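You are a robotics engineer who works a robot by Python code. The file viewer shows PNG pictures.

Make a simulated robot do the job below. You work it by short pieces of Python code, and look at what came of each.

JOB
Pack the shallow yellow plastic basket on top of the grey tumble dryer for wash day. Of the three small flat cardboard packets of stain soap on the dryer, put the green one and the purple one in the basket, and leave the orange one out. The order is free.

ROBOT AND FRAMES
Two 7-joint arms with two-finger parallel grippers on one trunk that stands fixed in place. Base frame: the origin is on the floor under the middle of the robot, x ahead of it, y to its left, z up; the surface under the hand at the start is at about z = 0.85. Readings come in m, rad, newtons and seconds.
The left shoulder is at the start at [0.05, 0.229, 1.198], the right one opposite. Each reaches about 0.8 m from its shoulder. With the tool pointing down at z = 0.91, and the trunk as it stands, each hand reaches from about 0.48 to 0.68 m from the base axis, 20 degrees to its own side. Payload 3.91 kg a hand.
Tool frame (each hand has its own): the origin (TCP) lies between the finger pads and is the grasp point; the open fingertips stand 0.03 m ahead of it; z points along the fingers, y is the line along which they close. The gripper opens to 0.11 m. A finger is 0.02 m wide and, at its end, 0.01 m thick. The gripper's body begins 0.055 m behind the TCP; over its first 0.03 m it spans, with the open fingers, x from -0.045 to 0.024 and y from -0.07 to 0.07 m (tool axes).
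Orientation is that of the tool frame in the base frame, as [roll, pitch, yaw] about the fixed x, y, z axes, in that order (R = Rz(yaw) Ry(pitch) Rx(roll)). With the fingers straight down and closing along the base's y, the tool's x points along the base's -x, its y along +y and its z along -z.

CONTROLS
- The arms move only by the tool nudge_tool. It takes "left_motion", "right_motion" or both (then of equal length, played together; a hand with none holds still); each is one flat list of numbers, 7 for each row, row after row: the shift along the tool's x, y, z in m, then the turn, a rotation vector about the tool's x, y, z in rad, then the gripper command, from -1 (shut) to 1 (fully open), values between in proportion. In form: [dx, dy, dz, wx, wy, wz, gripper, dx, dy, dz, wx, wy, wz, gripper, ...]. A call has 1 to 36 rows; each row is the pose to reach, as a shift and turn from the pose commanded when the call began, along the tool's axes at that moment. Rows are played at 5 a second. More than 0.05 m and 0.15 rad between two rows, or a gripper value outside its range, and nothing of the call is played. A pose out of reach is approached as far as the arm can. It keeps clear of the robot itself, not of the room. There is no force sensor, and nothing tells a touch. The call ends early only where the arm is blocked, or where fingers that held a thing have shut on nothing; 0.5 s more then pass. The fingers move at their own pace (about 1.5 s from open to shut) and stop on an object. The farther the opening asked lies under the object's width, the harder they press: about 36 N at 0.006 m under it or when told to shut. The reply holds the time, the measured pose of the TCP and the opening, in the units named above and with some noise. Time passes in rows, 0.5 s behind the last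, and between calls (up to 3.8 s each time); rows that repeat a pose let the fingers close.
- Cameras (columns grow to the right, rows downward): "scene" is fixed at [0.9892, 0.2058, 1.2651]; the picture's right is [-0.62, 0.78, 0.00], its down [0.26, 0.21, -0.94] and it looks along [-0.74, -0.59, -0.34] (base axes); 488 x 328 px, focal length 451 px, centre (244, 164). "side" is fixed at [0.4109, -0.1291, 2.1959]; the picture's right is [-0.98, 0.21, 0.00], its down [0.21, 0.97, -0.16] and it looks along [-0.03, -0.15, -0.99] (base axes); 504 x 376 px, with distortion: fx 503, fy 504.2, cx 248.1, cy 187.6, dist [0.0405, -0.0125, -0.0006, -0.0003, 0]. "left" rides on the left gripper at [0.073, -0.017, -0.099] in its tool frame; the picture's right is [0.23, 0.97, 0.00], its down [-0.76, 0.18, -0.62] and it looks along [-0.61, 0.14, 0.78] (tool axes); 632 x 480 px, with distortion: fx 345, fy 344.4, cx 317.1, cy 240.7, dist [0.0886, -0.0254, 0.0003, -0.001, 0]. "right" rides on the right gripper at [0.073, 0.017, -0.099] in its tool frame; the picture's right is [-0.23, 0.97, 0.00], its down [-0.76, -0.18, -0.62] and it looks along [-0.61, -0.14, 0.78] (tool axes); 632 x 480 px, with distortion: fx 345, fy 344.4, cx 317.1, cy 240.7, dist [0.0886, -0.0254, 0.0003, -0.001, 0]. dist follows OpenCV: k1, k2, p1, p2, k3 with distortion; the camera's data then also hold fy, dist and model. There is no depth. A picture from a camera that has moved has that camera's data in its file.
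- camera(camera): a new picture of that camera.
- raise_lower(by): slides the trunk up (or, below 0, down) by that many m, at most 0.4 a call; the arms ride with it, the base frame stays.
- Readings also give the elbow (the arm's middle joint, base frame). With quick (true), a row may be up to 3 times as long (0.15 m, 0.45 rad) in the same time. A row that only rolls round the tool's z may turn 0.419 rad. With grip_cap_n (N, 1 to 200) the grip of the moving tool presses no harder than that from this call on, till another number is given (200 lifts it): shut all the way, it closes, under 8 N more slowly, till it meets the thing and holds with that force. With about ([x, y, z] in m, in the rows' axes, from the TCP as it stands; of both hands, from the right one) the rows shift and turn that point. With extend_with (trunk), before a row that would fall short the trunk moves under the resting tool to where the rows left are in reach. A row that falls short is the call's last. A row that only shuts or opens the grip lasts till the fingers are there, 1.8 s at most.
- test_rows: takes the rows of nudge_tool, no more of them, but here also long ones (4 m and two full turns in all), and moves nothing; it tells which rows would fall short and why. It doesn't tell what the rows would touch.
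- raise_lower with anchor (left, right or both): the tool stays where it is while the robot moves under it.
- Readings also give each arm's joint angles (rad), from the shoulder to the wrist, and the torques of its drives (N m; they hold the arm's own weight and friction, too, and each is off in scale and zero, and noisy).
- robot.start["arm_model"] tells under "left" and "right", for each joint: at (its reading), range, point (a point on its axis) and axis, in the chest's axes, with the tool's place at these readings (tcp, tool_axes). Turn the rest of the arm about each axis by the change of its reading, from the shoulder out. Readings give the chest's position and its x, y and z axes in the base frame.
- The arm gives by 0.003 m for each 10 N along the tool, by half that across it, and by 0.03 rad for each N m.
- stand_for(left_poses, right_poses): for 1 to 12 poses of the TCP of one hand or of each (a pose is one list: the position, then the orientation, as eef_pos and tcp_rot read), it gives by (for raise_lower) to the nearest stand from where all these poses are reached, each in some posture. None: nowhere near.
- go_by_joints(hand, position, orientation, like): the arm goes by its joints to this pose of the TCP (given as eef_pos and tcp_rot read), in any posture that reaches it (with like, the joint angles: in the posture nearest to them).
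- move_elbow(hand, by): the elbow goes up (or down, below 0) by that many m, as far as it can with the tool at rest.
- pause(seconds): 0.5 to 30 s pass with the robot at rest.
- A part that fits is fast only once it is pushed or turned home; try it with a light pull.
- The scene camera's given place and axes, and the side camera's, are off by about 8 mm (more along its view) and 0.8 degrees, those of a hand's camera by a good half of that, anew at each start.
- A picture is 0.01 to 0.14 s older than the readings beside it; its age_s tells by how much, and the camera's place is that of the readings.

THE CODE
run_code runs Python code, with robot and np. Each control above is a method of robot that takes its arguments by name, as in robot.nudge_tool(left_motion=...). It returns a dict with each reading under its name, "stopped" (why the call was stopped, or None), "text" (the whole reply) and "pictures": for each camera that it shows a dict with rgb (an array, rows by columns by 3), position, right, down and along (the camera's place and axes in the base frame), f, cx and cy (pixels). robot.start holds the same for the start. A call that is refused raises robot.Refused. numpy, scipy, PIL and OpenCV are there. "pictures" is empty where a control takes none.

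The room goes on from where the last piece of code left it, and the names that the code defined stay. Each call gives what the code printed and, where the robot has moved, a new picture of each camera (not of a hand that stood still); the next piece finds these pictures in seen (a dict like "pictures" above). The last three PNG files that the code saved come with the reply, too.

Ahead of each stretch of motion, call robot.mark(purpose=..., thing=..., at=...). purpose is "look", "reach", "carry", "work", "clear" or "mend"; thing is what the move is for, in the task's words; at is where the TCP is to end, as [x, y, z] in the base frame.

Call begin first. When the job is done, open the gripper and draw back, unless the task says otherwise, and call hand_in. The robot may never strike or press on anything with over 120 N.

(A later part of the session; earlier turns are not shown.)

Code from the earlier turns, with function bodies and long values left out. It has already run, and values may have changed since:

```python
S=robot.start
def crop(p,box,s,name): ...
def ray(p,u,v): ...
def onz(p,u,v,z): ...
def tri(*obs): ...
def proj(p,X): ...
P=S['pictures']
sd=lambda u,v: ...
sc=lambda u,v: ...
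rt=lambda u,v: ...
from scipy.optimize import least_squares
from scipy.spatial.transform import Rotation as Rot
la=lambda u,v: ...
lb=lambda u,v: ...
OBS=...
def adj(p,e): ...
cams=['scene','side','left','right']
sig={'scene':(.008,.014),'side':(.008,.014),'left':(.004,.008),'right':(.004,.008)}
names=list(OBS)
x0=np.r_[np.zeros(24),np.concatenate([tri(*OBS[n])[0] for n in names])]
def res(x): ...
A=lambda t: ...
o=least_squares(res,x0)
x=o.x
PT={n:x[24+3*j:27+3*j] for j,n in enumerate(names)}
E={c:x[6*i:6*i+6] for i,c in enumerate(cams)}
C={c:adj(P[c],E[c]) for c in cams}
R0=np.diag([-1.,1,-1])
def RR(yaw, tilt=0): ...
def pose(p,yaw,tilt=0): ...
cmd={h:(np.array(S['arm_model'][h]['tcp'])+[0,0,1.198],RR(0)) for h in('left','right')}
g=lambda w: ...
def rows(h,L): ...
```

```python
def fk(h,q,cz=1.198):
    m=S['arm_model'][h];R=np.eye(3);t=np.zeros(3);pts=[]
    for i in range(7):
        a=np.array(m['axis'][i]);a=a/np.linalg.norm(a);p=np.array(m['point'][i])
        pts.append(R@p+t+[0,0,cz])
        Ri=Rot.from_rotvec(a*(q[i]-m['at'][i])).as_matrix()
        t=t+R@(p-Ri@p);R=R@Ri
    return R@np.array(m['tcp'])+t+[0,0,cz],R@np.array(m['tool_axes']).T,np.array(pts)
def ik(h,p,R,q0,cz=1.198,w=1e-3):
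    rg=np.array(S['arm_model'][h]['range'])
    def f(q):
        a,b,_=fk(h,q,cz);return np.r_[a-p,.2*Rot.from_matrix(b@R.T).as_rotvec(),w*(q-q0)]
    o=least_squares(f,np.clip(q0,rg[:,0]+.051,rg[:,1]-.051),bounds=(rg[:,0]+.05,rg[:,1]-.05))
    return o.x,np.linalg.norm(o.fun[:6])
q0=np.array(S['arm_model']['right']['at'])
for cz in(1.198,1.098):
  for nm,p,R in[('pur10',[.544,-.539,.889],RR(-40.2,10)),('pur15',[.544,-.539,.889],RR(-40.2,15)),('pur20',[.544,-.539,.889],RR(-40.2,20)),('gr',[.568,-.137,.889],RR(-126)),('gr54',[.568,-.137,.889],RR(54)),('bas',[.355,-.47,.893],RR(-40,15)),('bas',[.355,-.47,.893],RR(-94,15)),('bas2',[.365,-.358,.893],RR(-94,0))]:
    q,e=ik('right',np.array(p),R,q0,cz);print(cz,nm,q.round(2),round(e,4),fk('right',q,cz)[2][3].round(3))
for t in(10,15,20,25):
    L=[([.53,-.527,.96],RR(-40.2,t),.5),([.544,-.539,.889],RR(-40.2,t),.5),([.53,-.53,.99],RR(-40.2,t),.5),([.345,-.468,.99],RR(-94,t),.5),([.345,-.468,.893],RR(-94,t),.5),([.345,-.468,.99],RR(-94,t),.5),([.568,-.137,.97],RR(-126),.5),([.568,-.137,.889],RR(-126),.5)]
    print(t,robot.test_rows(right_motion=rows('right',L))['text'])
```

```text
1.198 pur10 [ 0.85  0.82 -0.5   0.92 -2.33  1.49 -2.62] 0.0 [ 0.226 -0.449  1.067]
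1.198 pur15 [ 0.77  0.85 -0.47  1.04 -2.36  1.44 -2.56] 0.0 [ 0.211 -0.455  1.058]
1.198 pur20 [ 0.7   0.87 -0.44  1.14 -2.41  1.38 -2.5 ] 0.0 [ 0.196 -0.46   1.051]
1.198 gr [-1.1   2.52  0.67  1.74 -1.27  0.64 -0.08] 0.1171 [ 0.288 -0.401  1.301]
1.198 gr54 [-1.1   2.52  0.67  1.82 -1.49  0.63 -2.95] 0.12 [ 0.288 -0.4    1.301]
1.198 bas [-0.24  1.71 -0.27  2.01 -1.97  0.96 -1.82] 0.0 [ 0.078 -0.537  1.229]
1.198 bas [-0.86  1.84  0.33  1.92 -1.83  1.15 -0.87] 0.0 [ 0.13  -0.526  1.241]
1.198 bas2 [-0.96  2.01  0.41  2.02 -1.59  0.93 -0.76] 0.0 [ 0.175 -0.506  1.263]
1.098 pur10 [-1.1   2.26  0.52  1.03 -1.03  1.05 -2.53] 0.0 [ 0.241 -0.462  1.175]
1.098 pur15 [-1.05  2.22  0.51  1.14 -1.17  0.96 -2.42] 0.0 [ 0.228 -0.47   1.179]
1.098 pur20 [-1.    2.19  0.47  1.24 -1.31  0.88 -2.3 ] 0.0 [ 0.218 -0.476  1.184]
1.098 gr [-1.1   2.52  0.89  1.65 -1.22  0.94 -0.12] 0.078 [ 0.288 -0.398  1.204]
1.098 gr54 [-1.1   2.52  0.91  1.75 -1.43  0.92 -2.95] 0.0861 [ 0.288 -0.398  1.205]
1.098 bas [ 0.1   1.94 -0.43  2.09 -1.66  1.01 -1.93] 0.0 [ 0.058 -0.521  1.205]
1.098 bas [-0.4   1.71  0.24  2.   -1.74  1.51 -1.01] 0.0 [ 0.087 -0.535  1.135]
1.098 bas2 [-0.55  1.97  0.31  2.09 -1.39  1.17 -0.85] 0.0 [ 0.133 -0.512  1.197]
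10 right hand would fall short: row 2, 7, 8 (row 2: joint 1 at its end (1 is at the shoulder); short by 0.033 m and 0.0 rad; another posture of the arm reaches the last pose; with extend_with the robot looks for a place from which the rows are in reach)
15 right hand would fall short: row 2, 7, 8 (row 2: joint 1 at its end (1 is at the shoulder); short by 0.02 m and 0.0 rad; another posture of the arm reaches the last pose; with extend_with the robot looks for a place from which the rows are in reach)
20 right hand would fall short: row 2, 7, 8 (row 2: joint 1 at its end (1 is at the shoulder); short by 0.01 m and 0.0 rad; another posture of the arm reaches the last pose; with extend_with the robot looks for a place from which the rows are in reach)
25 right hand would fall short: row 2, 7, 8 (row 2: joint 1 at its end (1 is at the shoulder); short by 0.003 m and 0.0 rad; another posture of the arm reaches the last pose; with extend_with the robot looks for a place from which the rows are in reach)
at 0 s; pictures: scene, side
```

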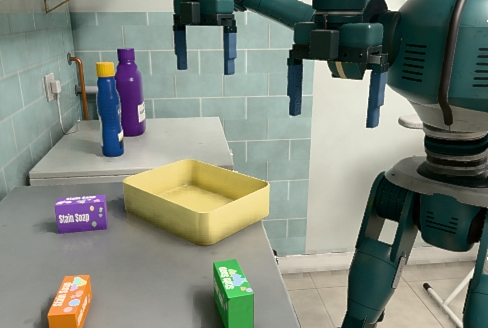

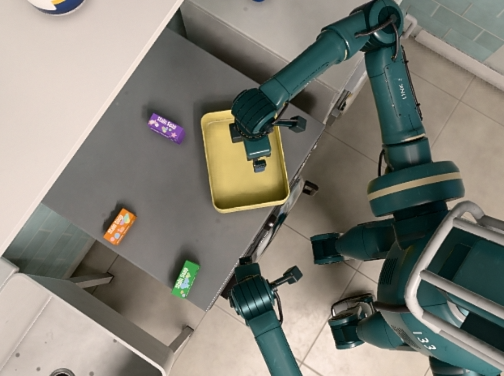

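```python
for t in (10,15,20):
    print(t,robot.stand_for(right_poses=[pose([.544,-.539,.889],-40.2,t),pose([.53,-.527,.96],-40.2,t)])['text'])
for y in(-126,54):
    print('green',y,robot.stand_for(right_poses=[pose([.568,-.137,.889],y),pose([.568,-.137,.97],y)])['text'])
for seed in([1.0,.9,-.8,1.1,-2.1,1.3,-2.6],[1.3,.95,-1.3,1.1,-1.6,1.2,-2.6]):
  q=np.array(seed)
  for nm,p,R in[('pre',[.53,-.527,.96],RR(-40.2,15)),('pur15',[.544,-.539,.889],RR(-40.2,15)),('bas',[.355,-.47,.893],RR(-40,15)),('bas',[.355,-.47,.893],RR(-94,15)),('gr',[.568,-.137,.889],RR(-126)),('gr54',[.568,-.137,.889],RR(54)),('bas2',[.365,-.358,.893],RR(-94,0))]:
    q,e=ik('right',np.array(p),R,np.array(seed) if nm!='gr' else np.r_[seed[:6],-.5]);print(nm,q.round(2),round(e,4),fk('right',q)[2][3].round(3))
    if nm=='pre':qp=q
  for s in np.linspace(0,1,9):
    a,b,pts=fk('right',q0+(qp-q0)*s);print('   ',a.round(3),b[:,2].round(2),'wrist',pts[5].round(3),'in',round((pts[5][0]-.536)*.714-(pts[5][1]+.045)*.7,3),'elb',pts[3].round(3))
```

```text
10 by: -0.1
15 by: -0.1
20 by: -0.1
green -126 by: -0.1
green 54 by: -0.1
pre [ 0.96  1.06 -0.8   1.24 -2.09  1.49 -2.39] 0.0 [ 0.193 -0.492  1.116]
pur15 [ 0.91  0.96 -0.83  1.04 -2.13  1.33 -2.47] 0.0 [ 0.208 -0.474  1.092]
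bas [ 0.7   1.6  -1.14  2.01 -2.01  1.07 -1.88] 0.0 [ 0.061 -0.539  1.198]
bas [ 0.65  1.44 -0.98  1.92 -2.01  1.44 -0.98] 0.0 [ 0.093 -0.534  1.16 ]
gr [ 1.08  0.31 -1.05  1.11 -2.15  1.65 -0.29] 0.0 [ 0.32  -0.306  1.065]
gr54 [ 1.63  0.37 -2.08  1.36 -1.57  1.08 -2.95] 0.044 [ 0.345 -0.326  1.206]
bas2 [ 0.62  1.3  -0.89  2.02 -1.88  1.45 -0.85] 0.0 [ 0.118 -0.523  1.126]
    [ 0.341 -0.387  1.175] [ 0.  0. -1.] wrist [ 0.341 -0.387  1.365] in 0.1 elb [ 0.078 -0.52   1.302]
    [ 0.359 -0.435  1.161] [ 0.09  0.04 -1.  ] wrist [ 0.343 -0.441  1.35 ] in 0.14 elb [ 0.067 -0.53   1.271]
    [ 0.376 -0.477  1.137] [ 0.15  0.05 -0.99] wrist [ 0.347 -0.487  1.324] in 0.175 elb [ 0.063 -0.537  1.239]
    [ 0.393 -0.51   1.105] [ 0.19  0.06 -0.98] wrist [ 0.356 -0.521  1.291] in 0.205 elb [ 0.068 -0.539  1.206]
    [ 0.412 -0.532  1.068] [ 0.21  0.05 -0.98] wrist [ 0.372 -0.542  1.254] in 0.231 elb [ 0.082 -0.537  1.176]
    [ 0.435 -0.543  1.031] [ 0.21  0.03 -0.98] wrist [ 0.395 -0.548  1.217] in 0.252 elb [ 0.102 -0.532  1.151]
    [ 0.463 -0.544  0.998] [ 0.2  -0.01 -0.98] wrist [ 0.424 -0.542  1.184] in 0.268 elb [ 0.129 -0.522  1.131]
    [ 0.495 -0.538  0.973] [ 0.2  -0.08 -0.98] wrist [ 0.458 -0.523  1.159] in 0.279 elb [ 0.16  -0.509  1.119]
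    [ 0.53  -0.527  0.96 ] [ 0.2  -0.17 -0.97] wrist [ 0.492 -0.495  1.144] in 0.284 elb [ 0.193 -0.492  1.116]
pre [ 1.32  1.14 -1.38  1.24 -1.85  1.32 -2.32] 0.0 [ 0.193 -0.503  1.165]
pur15 [ 1.22  1.04 -1.42  1.04 -1.83  1.15 -2.39] 0.0 [ 0.214 -0.486  1.141]
bas [ 1.09  1.6  -1.52  2.01 -2.02  1.08 -1.88] 0.0 [ 0.06  -0.539  1.194]
bas [ 1.09  1.46 -1.46  1.92 -1.97  1.39 -0.96] 0.0 [ 0.098 -0.535  1.175]
gr [ 1.32  0.37 -1.52  1.11 -1.76  1.43 -0.2 ] 0.0 [ 0.337 -0.324  1.125]
gr54 [ 1.63  0.37 -2.08  1.36 -1.57  1.07 -2.95] 0.044 [ 0.345 -0.326  1.206]
bas2 [ 1.1   1.35 -1.43  2.02 -1.81  1.33 -0.81] 0.0 [ 0.129 -0.527  1.161]
    [ 0.341 -0.387  1.175] [ 0.  0. -1.] wrist [ 0.341 -0.387  1.365] in 0.1 elb [ 0.078 -0.52   1.302]
    [ 0.357 -0.433  1.155] [ 0.07  0.06 -1.  ] wrist [ 0.343 -0.445  1.344] in 0.142 elb [ 0.064 -0.53   1.274]
    [ 0.372 -0.472  1.125] [ 0.13  0.1  -0.99] wrist [ 0.348 -0.491  1.312] in 0.178 elb [ 0.059 -0.536  1.243]
    [ 0.389 -0.5    1.087] [ 0.16  0.13 -0.98] wrist [ 0.359 -0.524  1.273] in 0.208 elb [ 0.064 -0.539  1.213]
    [ 0.41  -0.516  1.047] [ 0.18  0.13 -0.98] wrist [ 0.376 -0.54   1.232] in 0.233 elb [ 0.079 -0.538  1.188]
    [ 0.435 -0.522  1.009] [ 0.18  0.11 -0.98] wrist [ 0.401 -0.542  1.195] in 0.252 elb [ 0.102 -0.534  1.168]
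    [ 0.464 -0.522  0.979] [ 0.18  0.05 -0.98] wrist [ 0.431 -0.532  1.166] in 0.266 elb [ 0.13  -0.526  1.157]
    [ 0.496 -0.522  0.961] [ 0.18 -0.04 -0.98] wrist [ 0.462 -0.515  1.148] in 0.276 elb [ 0.161 -0.516  1.156]
    [ 0.53  -0.527  0.96 ] [ 0.2  -0.17 -0.97] wrist [ 0.492 -0.495  1.144] in 0.284 elb [ 0.193 -0.503  1.165]
at 0 s; pictures: scene, side
```

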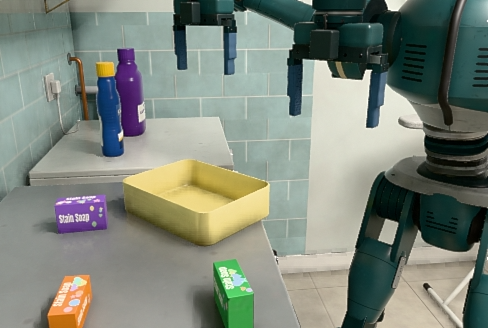

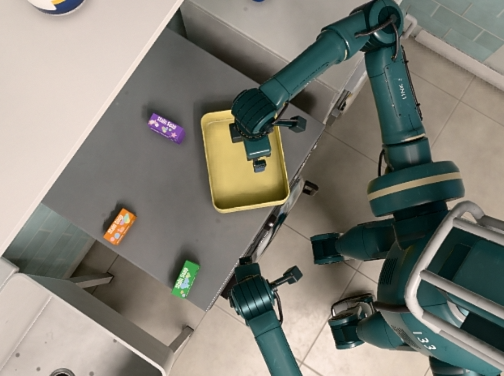

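```python
Gp=np.array([.5442,-.5392,.889]);Rp=RR(-40.2,10)
pre=Gp-.075*Rp[:,2]
print(robot.test_rows(right_motion=rows('right',[(pre,Rp,1),(Gp,Rp,1)]))['text'])
qp,e=ik('right',pre,Rp,np.array([1.1,.95,-.95,1.1,-2.0,1.4,-2.5]));print(qp.round(2),e)
robot.mark(purpose='reach',thing='purple packet of stain soap',at=Gp.tolist())
ps=pose(pre,-40.2,10)
r=robot.go_by_joints(hand='right',position=ps[:3],orientation=ps[3:],like=qp.tolist())
print(r['text']);cmd['right']=(pre,Rp);print(ps)
```

```text
right hand would fall short: row 2 (row 2: joint 1 at its end (1 is at the shoulder); short by 0.035 m and 0.0 rad; another posture of the arm reaches the last pose; with extend_with the robot looks for a place from which the rows are in reach)
[ 1.11  1.03 -0.95  1.11 -1.98  1.52 -2.45] 6.993181655675822e-07
time_s: 2.9
left_eef_pos: [0.4087, -0.0818, 1.1374]
left_tcp_rot: [3.141, 0.002, -3.141]
left_grip_width: 0.11
left_joint angles: [2.019, -0.003, -1.696, 1.403, -1.108, 1.531, -1.772]
left_joint torques: [12.72, 3.72, 5.07, -3.26, 0.22, 0.13, -0.01]
left_elbow: [0.3296, 0.2072, 1.3286]
right_eef_pos: [0.5355, -0.5309, 0.9627]
right_tcp_rot: [3.138, 0.17, 2.439]
right_grip_width: 0.1099
right_joint angles: [1.114, 1.035, -0.962, 1.101, -1.974, 1.515, -2.456]
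right_joint torques: [13.23, 5.88, 4.35, 1.13, 0.07, -0.31, 0.03]
right_elbow: [0.2096, -0.487, 1.1313]
trunk travel left (down, up): [-0.418, 0.085]
chest position: [0.0005, -0.0, 1.1982]
chest axes: [[1.0, 0.0, -0.0001], [0.0, 1.0, 0.0001], [0.0001, -0.0001, 1.0]]
[0.5342526158638767, -0.5307938086574219, 0.9628605814759156, 3.141592653589793, 0.17453292519943298, 2.4399702942880728]
at 3 s; pictures: scene, right, side
```

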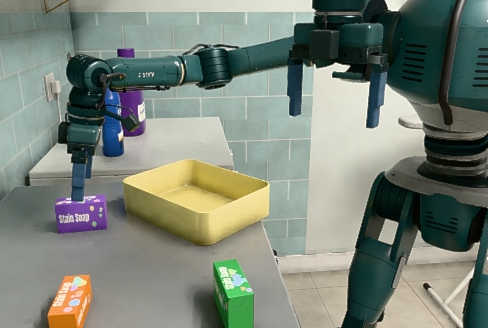

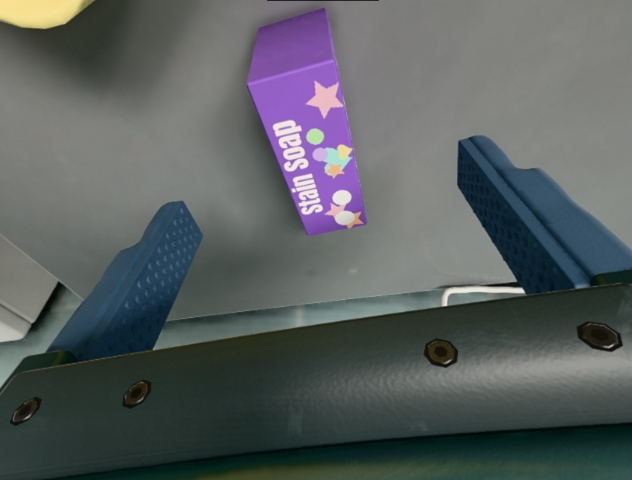

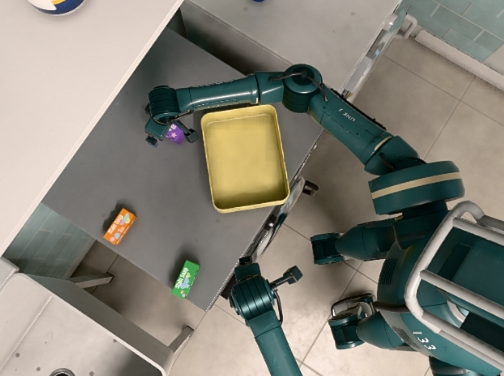

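```python
pr=seen['right'];ps_=adj(seen['side'],E['side'])
def hadj(p,h):
    B0=np.stack([P[h][a] for a in('right','down','along')],1);B=np.stack([p[a] for a in('right','down','along')],1);T=B@B0.T
    return adj(p,np.r_[T@E[h][:3],T@E[h][3:]])
for c in(pr,hadj(pr,'right')):
    q=np.array([onz(c,u,v,.9068) for u,v in[(308,236),(367.5,223.5),(335,59),(247,84)]]);d=(q[3]+q[2]-q[0]-q[1])/2
    print(q.round(4),q.mean(0).round(4),np.linalg.norm(q-np.roll(q,1,0),axis=1).round(4),np.degrees(np.arctan2(d[1],d[0])))
    print('bottom',onz(c,326,8,.849).round(4),onz(c,259,28,.849).round(4))
crop(seen['side'],(180,85,310,230),8,'a.png')
L=[(Gp,Rp,.3),([.53,-.53,.99],Rp,.3),([.345,-.468,.99],RR(-94,10),.3),([.345,-.468,.893],RR(-94,10),.3),([.345,-.468,.99],RR(-94,10),.3),([.568,-.137,.97],RR(-126),.3),([.568,-.137,.889],RR(-126),.3)]
print(robot.test_rows(right_motion=rows('right',L),left_motion=rows('left',[([.40,.07,1.137],RR(0),1)]*len(L)))['text'])
```

```text
[[ 0.5687 -0.5815  0.9068]
 [ 0.5911 -0.5533  0.9068]
 [ 0.5196 -0.4951  0.9068]
 [ 0.4971 -0.5228  0.9068]] [ 0.5441 -0.5382  0.9068] [0.0926 0.036  0.0923 0.0357] 140.7658688967741
bottom [ 0.5191 -0.4946  0.849 ] [ 0.4973 -0.5209  0.849 ]
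[[ 0.5675 -0.5844  0.9068]
 [ 0.5898 -0.5565  0.9068]
 [ 0.5191 -0.4982  0.9068]
 [ 0.4967 -0.5256  0.9068]] [ 0.5433 -0.5412  0.9068] [0.0921 0.0358 0.0916 0.0354] 140.38848580727912
bottom [ 0.5187 -0.498   0.849 ] [ 0.4968 -0.5241  0.849 ]
every row is in reach
at 3 s; pictures: scene, side, a.png
```

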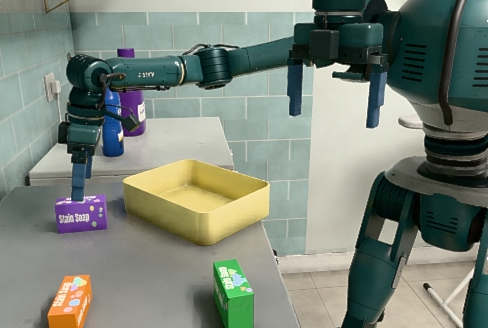

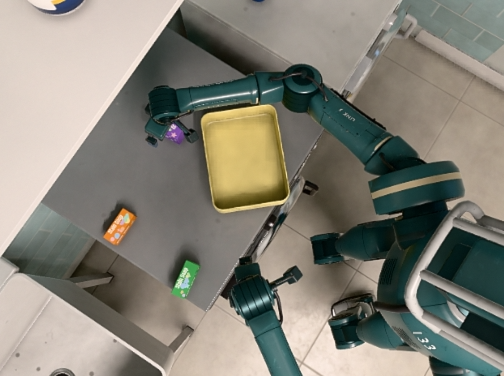

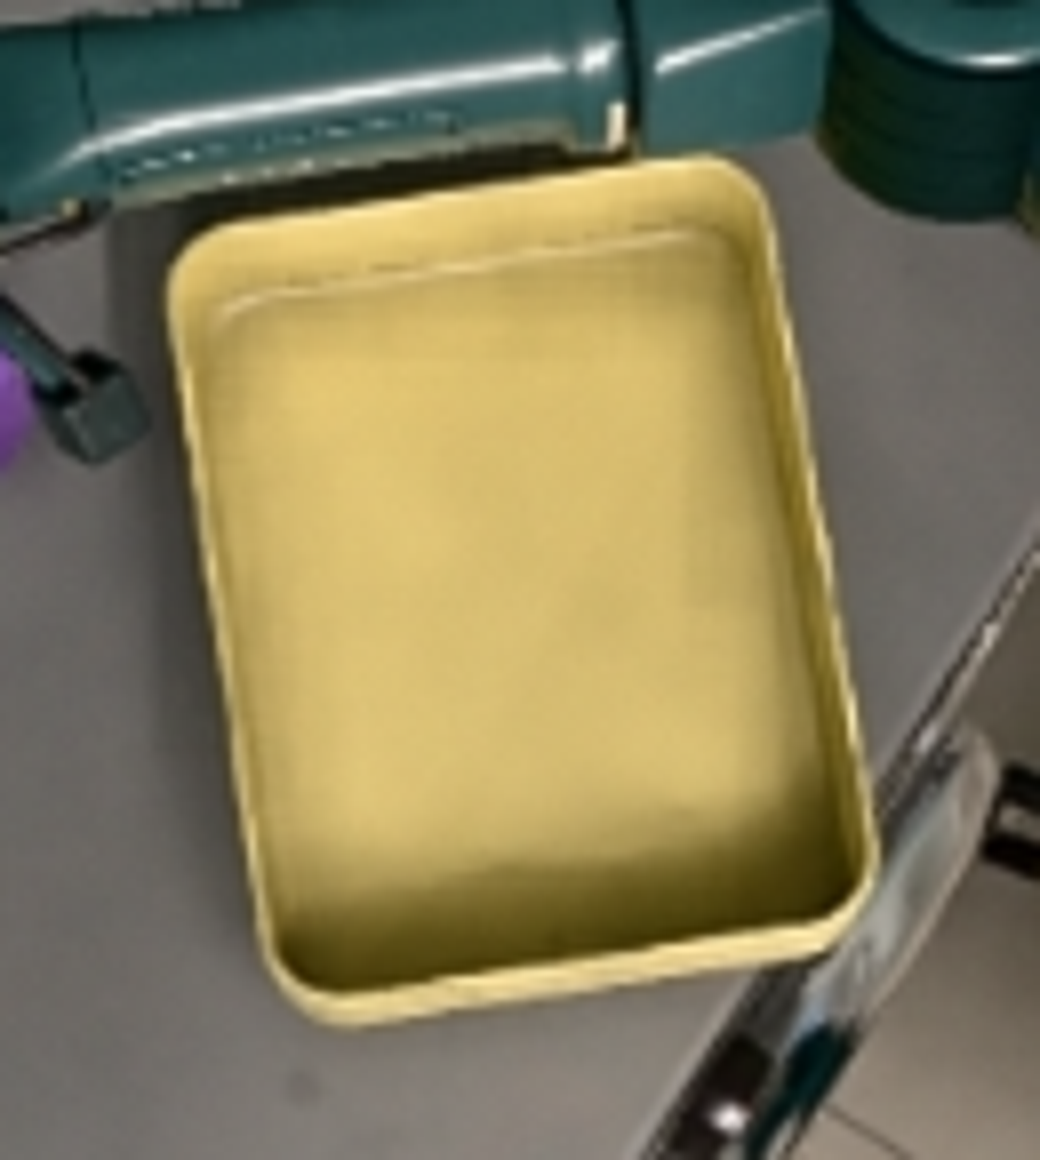

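```python
b=lambda u,v:onz(ps_,180+u/8-.5,85+v/8-.5,.914)[:2].round(4)
print([b(*q) for q in[(250,220),(690,157),(775,220),(873,840),(810,922),(350,997),(262,920),(172,310)]])
def play(R=None,Lf=None,**kw):
    a={}
    if R: a['right_motion']=rows('right',R)
    if Lf: a['left_motion']=rows('left',Lf)
    r=robot.nudge_tool(**a,**kw)
    if R: cmd['right']=(np.array(R[-1][0]),R[-1][1])
    if Lf: cmd['left']=(np.array(Lf[-1][0]),Lf[-1][1])
    print('stopped',r['stopped']);print(r['text']);print('cmd',cmd['right'][0].round(4),Rot.from_matrix(cmd['right'][1]).as_euler('xyz').round(3))
    return r
Gp=np.array([.5433,-.5394,.889]);Rp=RR(-39.6,10)
L=[(pre+(Gp-pre)*s,Rp,g(w)) for s,w in[(.15,.095),(.45,.08),(.75,.068),(.93,.06),(1,.06)]]+[(Gp,Rp,-1)]
r=play(L,grip_cap_n=18)
```

```text
[array([ 0.4187, -0.548 ]), array([ 0.2719, -0.5389]), array([ 0.249, -0.512]), array([ 0.2628, -0.3034]), array([ 0.2885, -0.2816]), array([ 0.4381, -0.2887]), array([ 0.4608, -0.3189]), array([ 0.4499, -0.5233])]
stopped None
time_s: 6.4
left_eef_pos: [0.4087, -0.0818, 1.1376]
left_tcp_rot: [3.141, 0.002, -3.141]
left_grip_width: 0.11
left_joint angles: [2.019, -0.003, -1.696, 1.403, -1.108, 1.531, -1.773]
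left_joint torques: [12.45, 3.39, 5.2, -2.98, 0.13, 0.1, 0.01]
left_elbow: [0.3296, 0.2072, 1.3286]
right_eef_pos: [0.5435, -0.5394, 0.8882]
right_tcp_rot: [-3.141, 0.174, 2.447]
right_grip_width: 0.0349
right_joint angles: [1.031, 0.946, -0.993, 0.927, -1.988, 1.344, -2.529]
right_joint torques: [14.23, 5.89, 3.54, 1.23, -0.05, -0.2, -0.03]
right_elbow: [0.2233, -0.4714, 1.1081]
right joints allow a turn about the tool's z of: [5.76, -0.349]
trunk travel left (down, up): [-0.418, 0.085]
chest position: [0.0004, 0.0001, 1.1983]
chest axes: [[1.0, 0.0, 0.0], [0.0, 1.0, 0.0], [0.0, 0.0, 1.0]]
cmd [ 0.5433 -0.5394  0.889 ] [3.142 0.175 2.45 ]
at 6 s; pictures: scene, right, side
```

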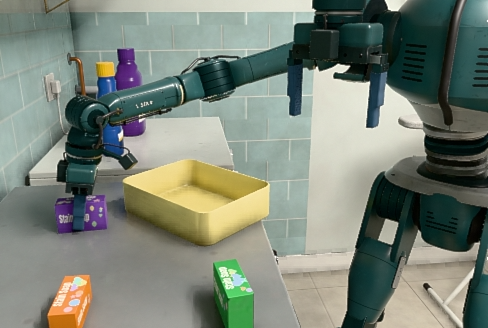

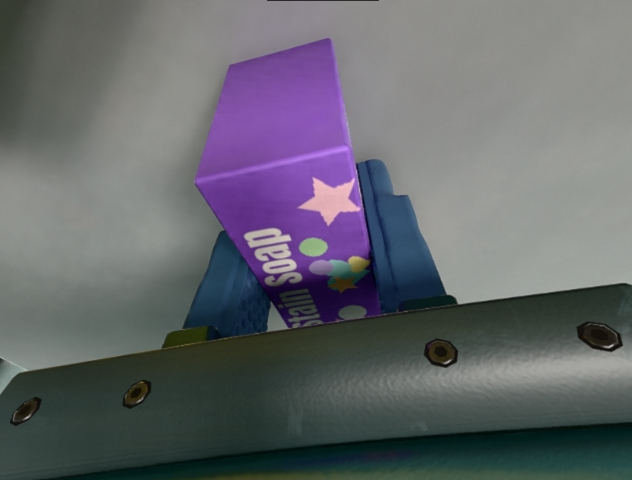

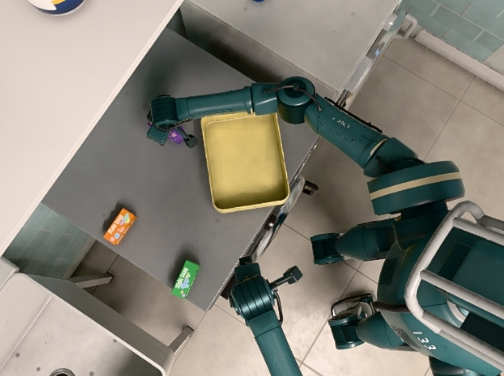

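```python
from scipy.interpolate import PchipInterpolator
def path(W,n):
    # W rows: x,y,z,yaw,tilt,grip ; smooth, eased
    W=np.array(W,float)
    ds=np.maximum(np.linalg.norm(np.diff(W[:,:3],axis=0),axis=1),np.radians(np.linalg.norm(np.diff(W[:,3:5],axis=0),axis=1))*.3)
    s=np.r_[0,np.cumsum(ds)];f=PchipInterpolator(s/s[-1],W)
    t=(np.arange(n)+.5)/n;v=np.minimum(1,np.minimum(t/.16,(1-t)/.25))+.08
    Q=f(np.cumsum(v)/v.sum());Q[-1]=W[-1]
    L=[(q[:3],RR(q[3],q[4]),float(np.clip(q[5],-1,1))) for q in Q]
    A_=[(W[0,:3],RR(*W[0,3:5]),0)]+L
    print('max step',max(np.linalg.norm(a[0]-b[0]) for a,b in zip(A_,L)).round(4),max(Rot.from_matrix(a[1].T@b[1]).magnitude() for a,b in zip(A_,L)))
    return L
Bp=np.array([.3785,-.4645,.8925])
L=path([[*Gp,-39.6,10,-1],[.539,-.537,.94,-42,10,-1],[.51,-.523,.982,-54,10,-1],[.45,-.495,.992,-72,10,-1],[.394,-.471,.977,-88,10,-1],[.379,-.4647,.935,-93.3,10,-1],[*Bp,-93.3,10,-1]],15)
t=robot.test_rows(right_motion=rows('right',L))['text'];print(t)
if t.startswith('every'):
    robot.mark(purpose='carry',thing='purple packet of stain soap',at=Bp.tolist())
    r=play(L)
```

```text
max step 0.0325 0.11482379530311482
every row is in reach
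stopped None
time_s: 9.8
left_eef_pos: [0.4084, -0.0816, 1.1379]
left_tcp_rot: [3.141, 0.004, -3.141]
left_grip_width: 0.11
left_joint angles: [2.019, -0.003, -1.696, 1.403, -1.108, 1.531, -1.773]
left_joint torques: [12.45, 3.77, 4.88, -3.16, 0.1, 0.02, 0.0]
left_elbow: [0.3296, 0.2072, 1.3286]
right_eef_pos: [0.3778, -0.4641, 0.893]
right_tcp_rot: [-3.141, 0.174, 1.512]
right_grip_width: 0.0349
right_joint angles: [0.74, 1.393, -1.023, 1.824, -1.929, 1.422, -1.068]
right_joint torques: [7.75, 6.97, 3.91, 0.78, 0.06, -0.1, -0.01]
right_elbow: [0.1064, -0.531, 1.1491]
right joints allow a turn about the tool's z of: [4.014, -1.92]
trunk travel left (down, up): [-0.418, 0.085]
chest position: [0.0001, 0.0003, 1.1984]
chest axes: [[1.0, 0.0, 0.0003], [0.0, 1.0, -0.0002], [-0.0003, 0.0002, 1.0]]
cmd [ 0.3785 -0.4645  0.8925] [3.142 0.175 1.513]
at 10 s; pictures: scene, right, side
```

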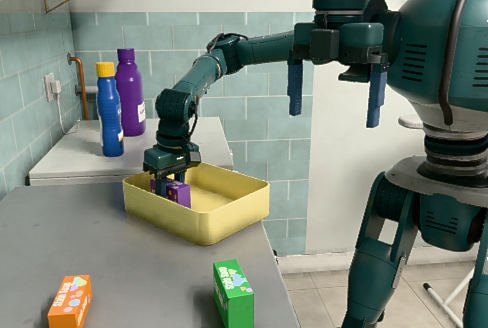

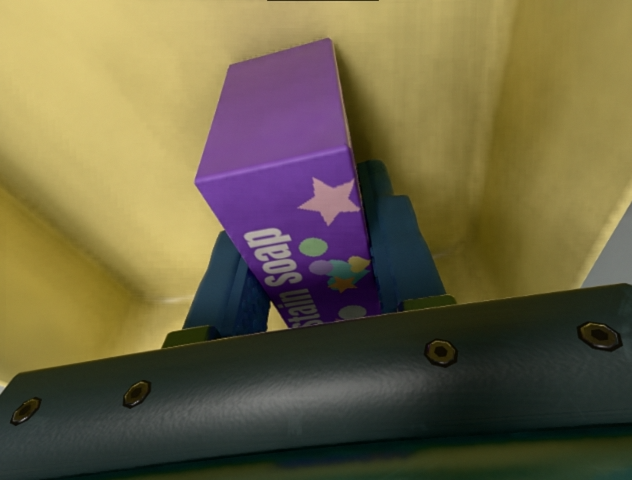

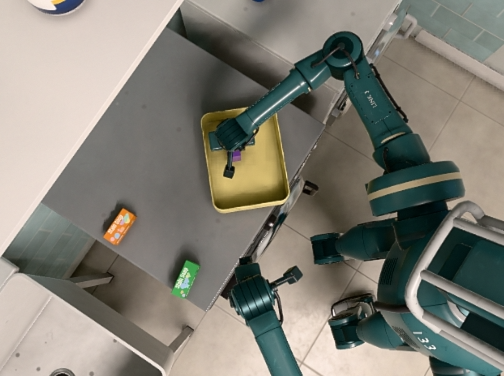

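```python
Rb=RR(-93.3,10);w=g(.06)
up=np.array([.382,-.45,.972])
L=[(Bp,Rb,w)]+path([[*Bp,-93.3,10,w],[.379,-.458,.945,-93.3,10,w],[*up,-94,9,w]],4)
robot.mark(purpose='clear',thing='purple packet of stain soap',at=up.tolist())
r=play(L)
```

```text
max step 0.0243 0.013280306823765882
stopped None
time_s: 11.7
left_eef_pos: [0.4087, -0.0818, 1.1376]
left_tcp_rot: [3.141, 0.002, -3.141]
left_grip_width: 0.11
left_joint angles: [2.019, -0.003, -1.696, 1.403, -1.108, 1.531, -1.773]
left_joint torques: [12.68, 3.82, 5.17, -3.13, 0.14, 0.06, 0.01]
left_elbow: [0.3296, 0.2072, 1.3286]
right_eef_pos: [0.3825, -0.449, 0.9723]
right_tcp_rot: [3.138, 0.161, 1.504]
right_grip_width: 0.06
right_joint angles: [0.86, 1.419, -0.918, 1.908, -1.822, 1.632, -1.052]
right_joint torques: [8.9, 6.79, 4.55, 0.57, -0.01, 0.04, -0.03]
right_elbow: [0.1059, -0.5328, 1.1651]
right joints allow a turn about the tool's z of: [4.014, -1.92]
trunk travel left (down, up): [-0.418, 0.085]
chest position: [0.0005, -0.0, 1.1982]
chest axes: [[1.0, 0.0, -0.0001], [0.0, 1.0, 0.0001], [0.0001, -0.0001, 1.0]]
cmd [ 0.382 -0.45   0.972] [3.142 0.157 1.501]
at 12 s; pictures: scene, right, side
```

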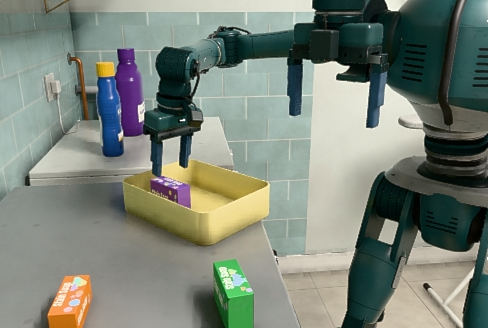

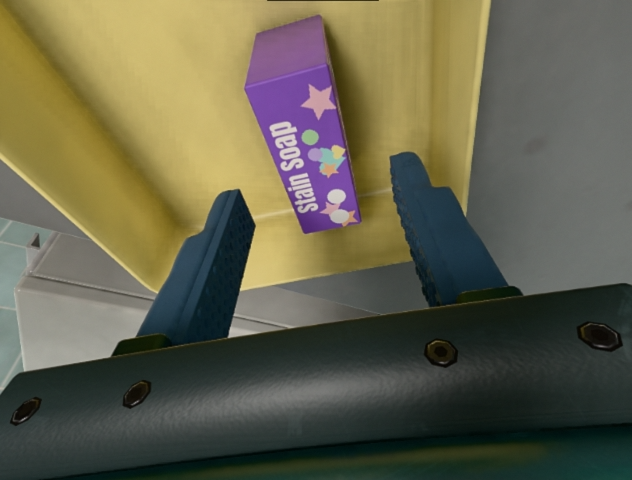

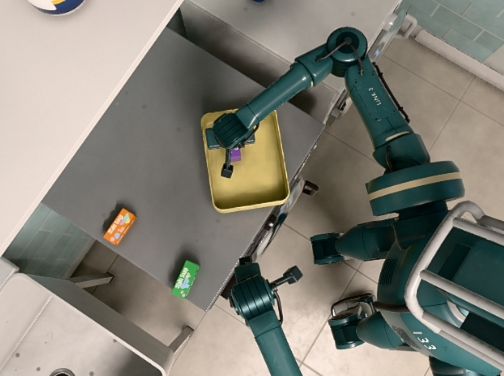

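```python
Gg=np.array([.5682,-.1371,.889]);preg=Gg+[0,0,.07]
L=path([[*up,-94,9,w],[.43,-.365,.986,-103,6,g(.067)],[.535,-.19,.984,-122,1,g(.08)],[*preg,-126,0,g(.08)]],12)
l0=cmd['left'][0];l1=np.array([.40,.04,l0[2]])
ss=np.clip(np.arange(1,13)/8,0,1);ss=ss*ss*(3-2*ss)
Lf=[(l0+(l1-l0)*s,RR(0),1) for s in ss]
t=robot.test_rows(right_motion=rows('right',L),left_motion=rows('left',Lf))['text'];print(t)
if t.startswith('every'):
    robot.mark(purpose='reach',thing='green packet of stain soap',at=Gg.tolist())
    r=play(L,Lf)
```

```text
max step 0.0386 0.06903691078144998
every row is in reach
stopped None
time_s: 14.5
left_eef_pos: [0.4004, 0.0408, 1.1359]
left_tcp_rot: [3.141, 0.002, -3.141]
left_grip_width: 0.11
left_joint angles: [2.04, 0.389, -1.707, 1.766, -1.138, 1.538, -1.799]
left_joint torques: [11.57, 1.44, 5.23, -3.12, 0.19, 0.06, -0.03]
left_elbow: [0.3162, 0.3281, 1.3266]
right_eef_pos: [0.5692, -0.1371, 0.9585]
right_tcp_rot: [3.14, 0.004, 0.941]
right_grip_width: 0.0804
right_joint angles: [1.257, 0.36, -1.166, 1.176, -1.958, 1.716, -0.211]
right_joint torques: [17.58, 1.01, 3.83, 2.01, 0.0, -0.22, -0.1]
right_elbow: [0.3353, -0.3207, 1.1134]
left joints allow a turn about the tool's z of: [1.222, -5.411]
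right joints allow a turn about the tool's z of: [3.491, -2.793]
trunk travel left (down, up): [-0.418, 0.085]
chest position: [0.0004, 0.0001, 1.1977]
chest axes: [[1.0, 0.0, 0.0], [0.0, 1.0, 0.0], [0.0, 0.0, 1.0]]
cmd [ 0.5682 -0.1371  0.959 ] [3.142 0.    0.942]
at 15 s; pictures: scene, right, left, side
```

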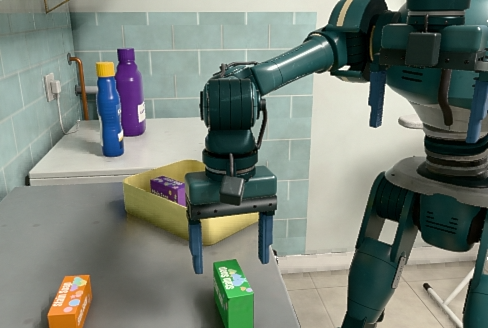

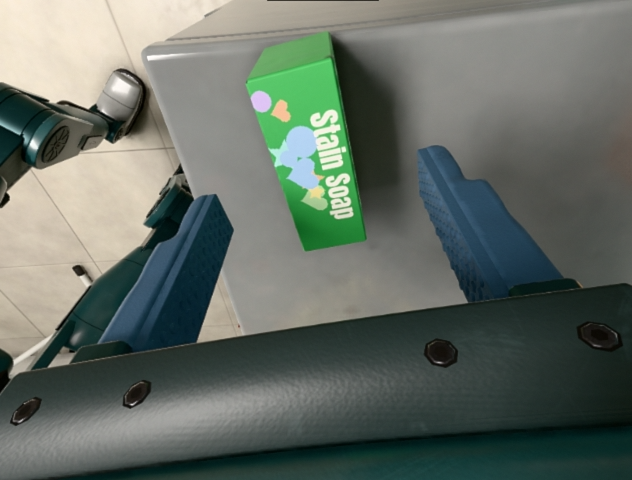

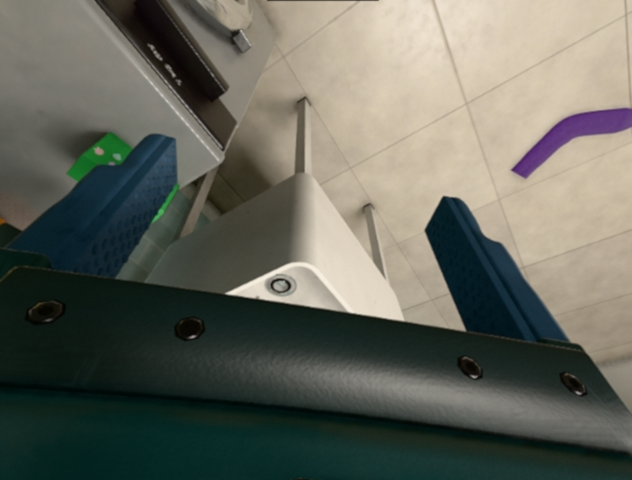

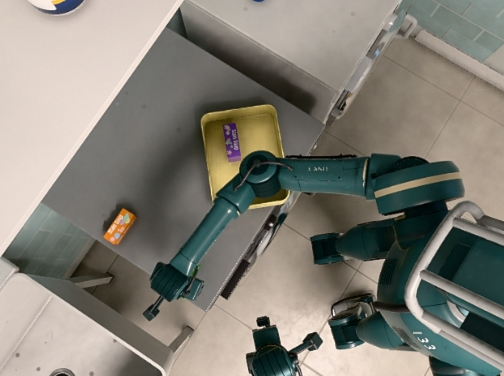

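```python
pr=seen['right'];cs=[];ys=[]
for c in(pr,hadj(pr,'right')):
    q=np.array([onz(c,u,v,.9075) for u,v in[(304,251),(367,240.5),(333,55),(245.5,82)]]);d=(q[3]+q[2]-q[0]-q[1])/2
    cs.append(q.mean(0));ys.append(np.degrees(np.arctan2(d[1],d[0])))
    print(q.mean(0).round(4),np.linalg.norm(q-np.roll(q,1,0),axis=1).round(4),ys[-1])
c=np.mean(cs,0);yg=np.mean(ys)-180
if np.linalg.norm(c[:2]-Gg[:2])<.007 and abs(yg+126)<4:
    Gg=np.array([c[0],c[1],.889]);Rg=RR(yg)
    L=[(preg+(Gg-preg)*s,Rg,g(w_)) for s,w_ in[(.15,.075),(.45,.07),(.75,.064),(.93,.06),(1,.06)]]+[(Gg,Rg,-1)]
    r=play(L,grip_cap_n=18)
```

```text
[ 0.5672 -0.1374  0.9075] [0.0908 0.0357 0.0927 0.0357] 54.0539375075555
[ 0.5644 -0.1367  0.9075] [0.0901 0.0354 0.0919 0.0354] 53.73035430981463
stopped None
time_s: 17.2
left_eef_pos: [0.4003, 0.0407, 1.1359]
left_tcp_rot: [3.141, 0.002, -3.141]
left_grip_width: 0.11
left_joint angles: [2.04, 0.389, -1.705, 1.766, -1.138, 1.538, -1.799]
left_joint torques: [12.02, 1.48, 5.39, -2.76, 0.15, 0.05, 0.0]
left_elbow: [0.3162, 0.3281, 1.3266]
right_eef_pos: [0.5655, -0.1375, 0.8896]
right_tcp_rot: [3.141, -0.002, 0.94]
right_grip_width: 0.0345
right_joint angles: [1.157, 0.353, -1.213, 1.131, -2.007, 1.581, -0.236]
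right_joint torques: [17.64, 0.42, 3.93, 1.51, 0.12, -0.14, -0.06]
right_elbow: [0.3235, -0.3199, 1.0826]
right joints allow a turn about the tool's z of: [3.491, -2.793]
trunk travel left (down, up): [-0.418, 0.085]
chest position: [0.0004, 0.0001, 1.1977]
chest axes: [[1.0, 0.0, 0.0], [0.0, 1.0, 0.0], [0.0, 0.0, 1.0]]
cmd [ 0.5658 -0.137   0.889 ] [3.142 0.    0.941]
at 17 s; pictures: scene, right, side
```

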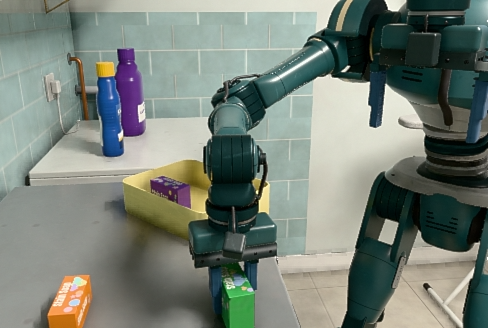

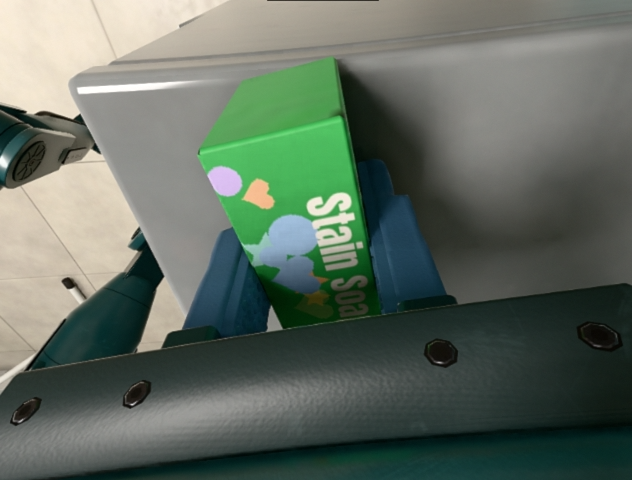

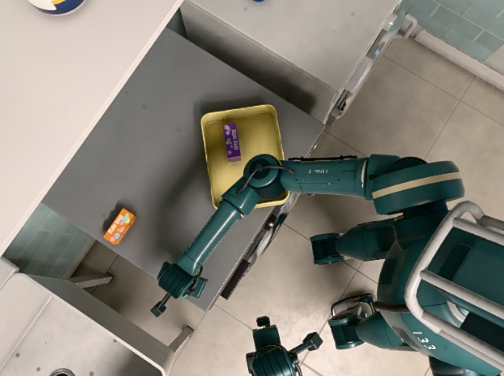

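```python
Bg=np.array([.333,-.3655,.8928])
L=path([[*Gg,yg,0,-1],[.56,-.143,.93,-125,0,-1],[.51,-.197,.982,-118,0,-1],[.42,-.285,.995,-104,0,-1],[.347,-.354,.98,-95,0,-1],[.3335,-.365,.937,-93.3,0,-1],[*Bg,-93.3,0,-1]],18)
t=robot.test_rows(right_motion=rows('right',L))['text'];print(t)
if t.startswith('every'):
    robot.mark(purpose='carry',thing='green packet of stain soap',at=Bg.tolist())
    r=play(L)
```

```text
max step 0.0348 0.06347374419589014
every row is in reach
stopped stopped in row 7 (right hand): the held thing left the tool; the commanded pose is now the measured one
time_s: 19.0
left_eef_pos: [0.4005, 0.0409, 1.1356]
left_tcp_rot: [-3.14, 0.002, -3.141]
left_grip_width: 0.11
left_joint angles: [2.039, 0.389, -1.707, 1.768, -1.138, 1.536, -1.799]
left_joint torques: [12.06, 1.2, 5.26, -2.91, 0.1, 0.07, 0.0]
left_elbow: [0.3162, 0.3281, 1.3266]
right_eef_pos: [0.4985, -0.2086, 0.9849]
right_tcp_rot: [3.139, 0.003, 1.111]
right_grip_width: 0.0176
right_joint angles: [1.185, 0.688, -1.094, 1.623, -1.866, 1.801, -0.281]
right_joint torques: [16.04, 1.66, 4.41, 1.5, 0.17, -0.18, -0.09]
right_elbow: [0.2872, -0.4104, 1.1087]
right joints allow a turn about the tool's z of: [3.316, -2.618]
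trunk travel left (down, up): [-0.418, 0.085]
chest position: [0.0006, 0.0003, 1.1982]
chest axes: [[1.0, -0.0001, -0.0003], [0.0001, 1.0, -0.0002], [0.0003, 0.0002, 1.0]]
stopped in row 7 (right hand): the held thing left the tool; the commanded pose is now the measured one
cmd [ 0.333  -0.3655  0.8928] [3.142 0.    1.513]
at 19 s; pictures: scene, right, side
```

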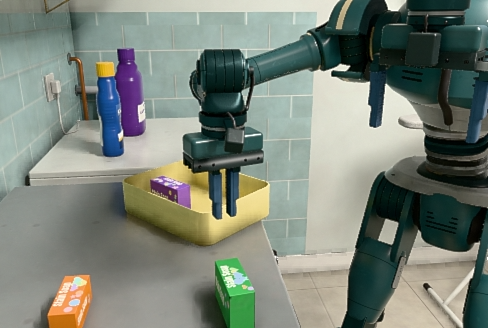

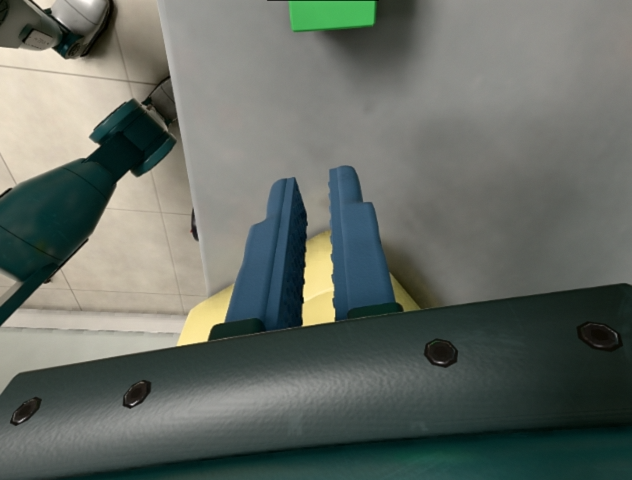

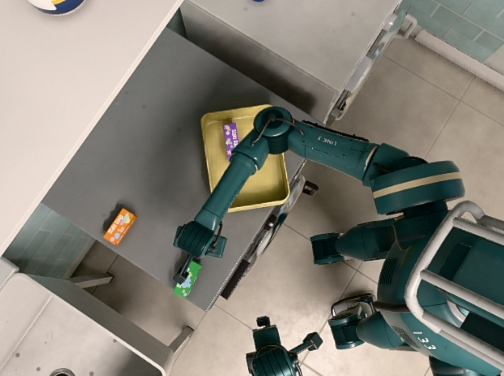

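```python
cmd['right']=(np.array(r['right_eef_pos']),Rot.from_euler('xyz',r['right_tcp_rot']).as_matrix())
cmd['left']=(np.array(r['left_eef_pos']),Rot.from_euler('xyz',r['left_tcp_rot']).as_matrix())
s1=dict(seen)
crop(seen['scene'],(190,240,280,328),10,'a.png')
crop(seen['side'],(150,240,230,320),10,'b.png')
crop(seen['right'],(270,0,400,60),8,'c.png')
for c in(seen['right'],hadj(seen['right'],'right')):
    print([onz(c,u,v,.9075).round(4) for u,v in[(291.5,31),(375,26)]])
print(PT['g2'],PT['g1'])
```

```text
[array([ 0.5217, -0.1618,  0.9075]), array([ 0.5503, -0.1832,  0.9075])]
[array([ 0.5186, -0.1621,  0.9075]), array([ 0.5468, -0.1834,  0.9075])]
[ 0.52811941 -0.16284018  0.9080148 ] [ 0.55572199 -0.18353064  0.90691428]
at 19 s; pictures: a.png, b.png, c.png
```

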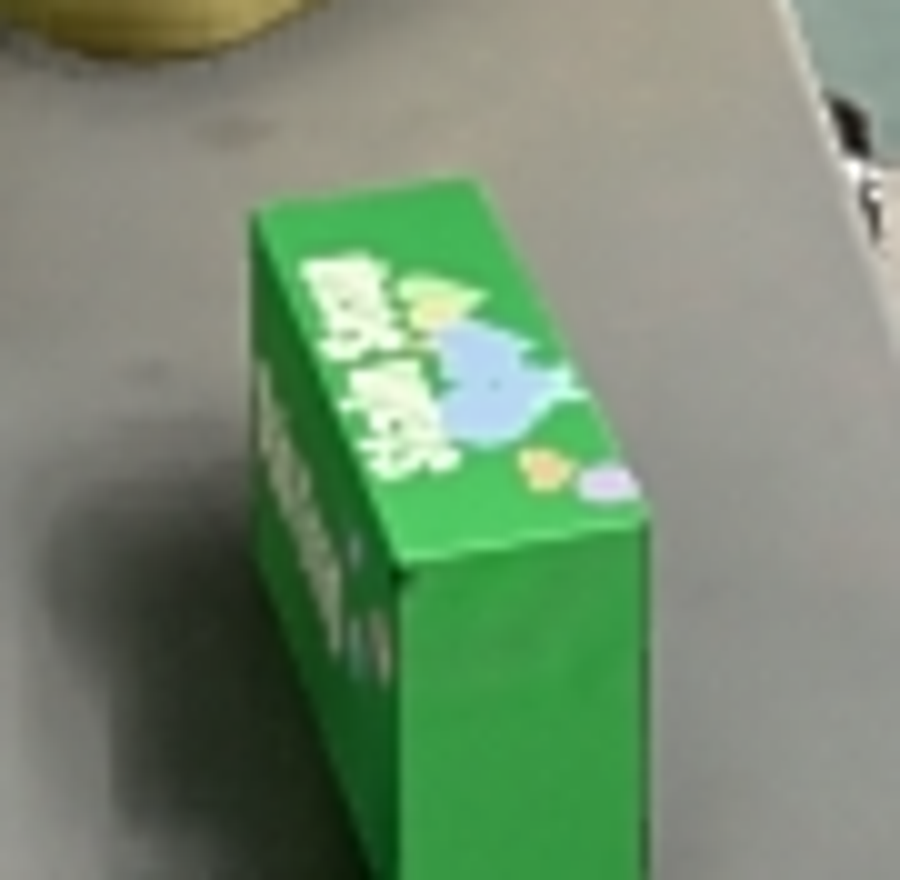

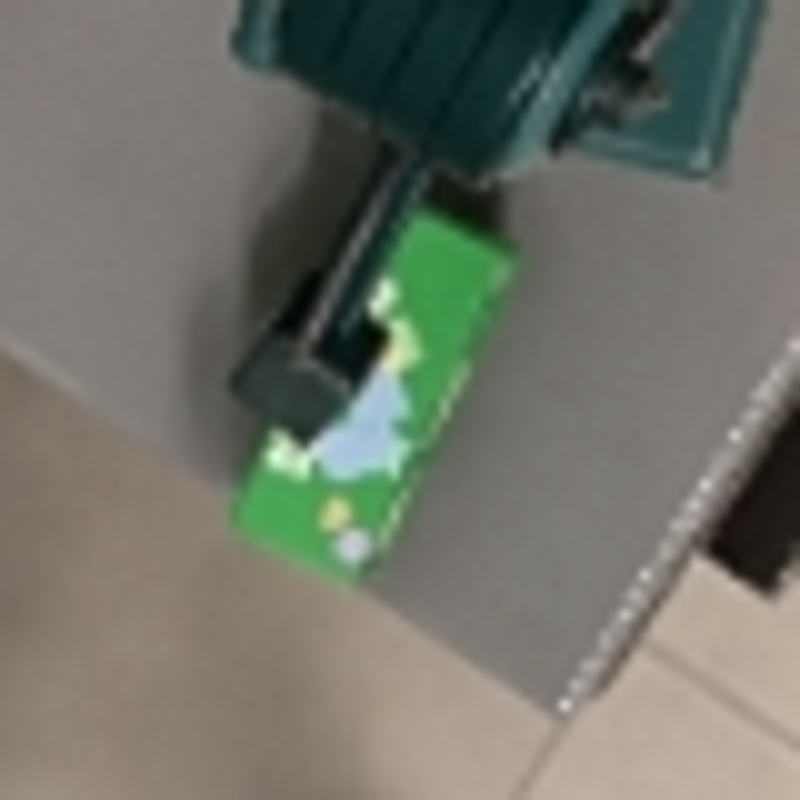

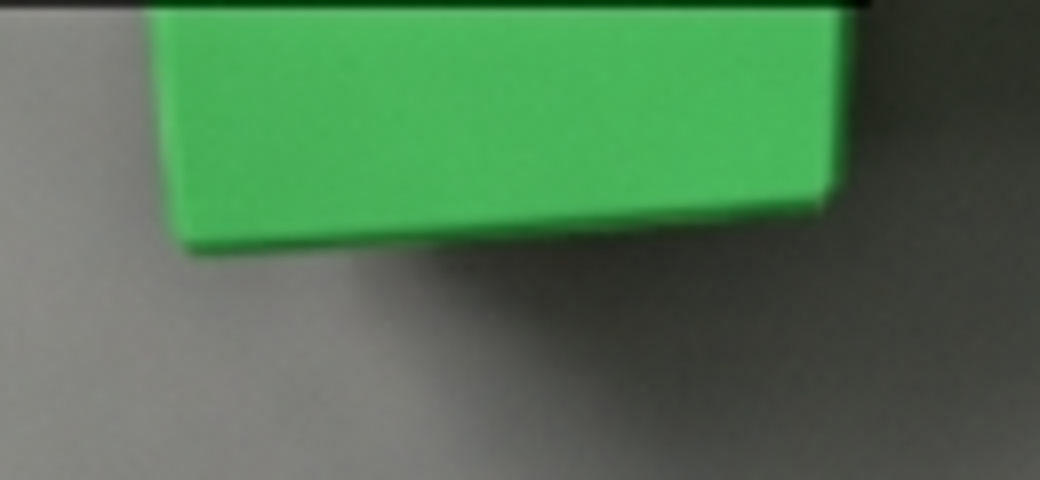

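```python
cs_=adj(s1['scene'],E['scene']);cd_=adj(s1['side'],E['side'])
q=np.array([tri((cs_,190+a/10-.5,240+b_/10-.5),(cd_,150+c/10-.5,240+d/10-.5))[0] for a,b_,c,d in[(476,177,518,250),(650,516,358,585),(398,568,230,525)]])
print(q,(q[0]+q[2])/2,np.degrees(np.arctan2(*(q[1]-q[0])[1::-1])))
Gg=np.array([.5628,-.137,.886]);preg=np.array([.5628,-.137,.958]);p0=cmd['right'][0];w8=g(.078)
L=path([[*p0,-116.3,0,w8],[.54,-.162,.98,-123,0,w8],[*preg,-126,0,w8]],6)
robot.mark(purpose='mend',thing='green packet of stain soap',at=Gg.tolist())
r=play(L)
```

```text
[[ 0.5214 -0.1641  0.9069]
 [ 0.576  -0.0912  0.9087]
 [ 0.6043 -0.1117  0.9075]] [ 0.56285 -0.1379   0.9072 ] 53.16784660397479
max step 0.0215 0.04114683462575197
stopped None
time_s: 21.3
left_eef_pos: [0.4003, 0.0407, 1.1359]
left_tcp_rot: [3.141, 0.002, -3.141]
left_grip_width: 0.11
left_joint angles: [2.039, 0.389, -1.707, 1.768, -1.14, 1.536, -1.799]
left_joint torques: [11.93, 1.84, 5.35, -3.02, 0.15, 0.03, -0.02]
left_elbow: [0.3162, 0.3281, 1.3266]
right_eef_pos: [0.5625, -0.1387, 0.9571]
right_tcp_rot: [-3.14, -0.005, 0.942]
right_grip_width: 0.0786
right_joint angles: [1.239, 0.38, -1.154, 1.22, -1.958, 1.719, -0.197]
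right_joint torques: [17.41, 0.56, 3.95, 1.96, 0.02, -0.2, 0.02]
right_elbow: [0.3299, -0.3259, 1.1088]
right joints allow a turn about the tool's z of: [3.316, -2.793]
trunk travel left (down, up): [-0.418, 0.085]
chest position: [0.0004, 0.0001, 1.1982]
chest axes: [[1.0, 0.0, 0.0], [0.0, 1.0, 0.0], [0.0, 0.0, 1.0]]
cmd [ 0.5628 -0.137   0.958 ] [3.142 0.    0.942]
at 21 s; pictures: scene, right, side
```

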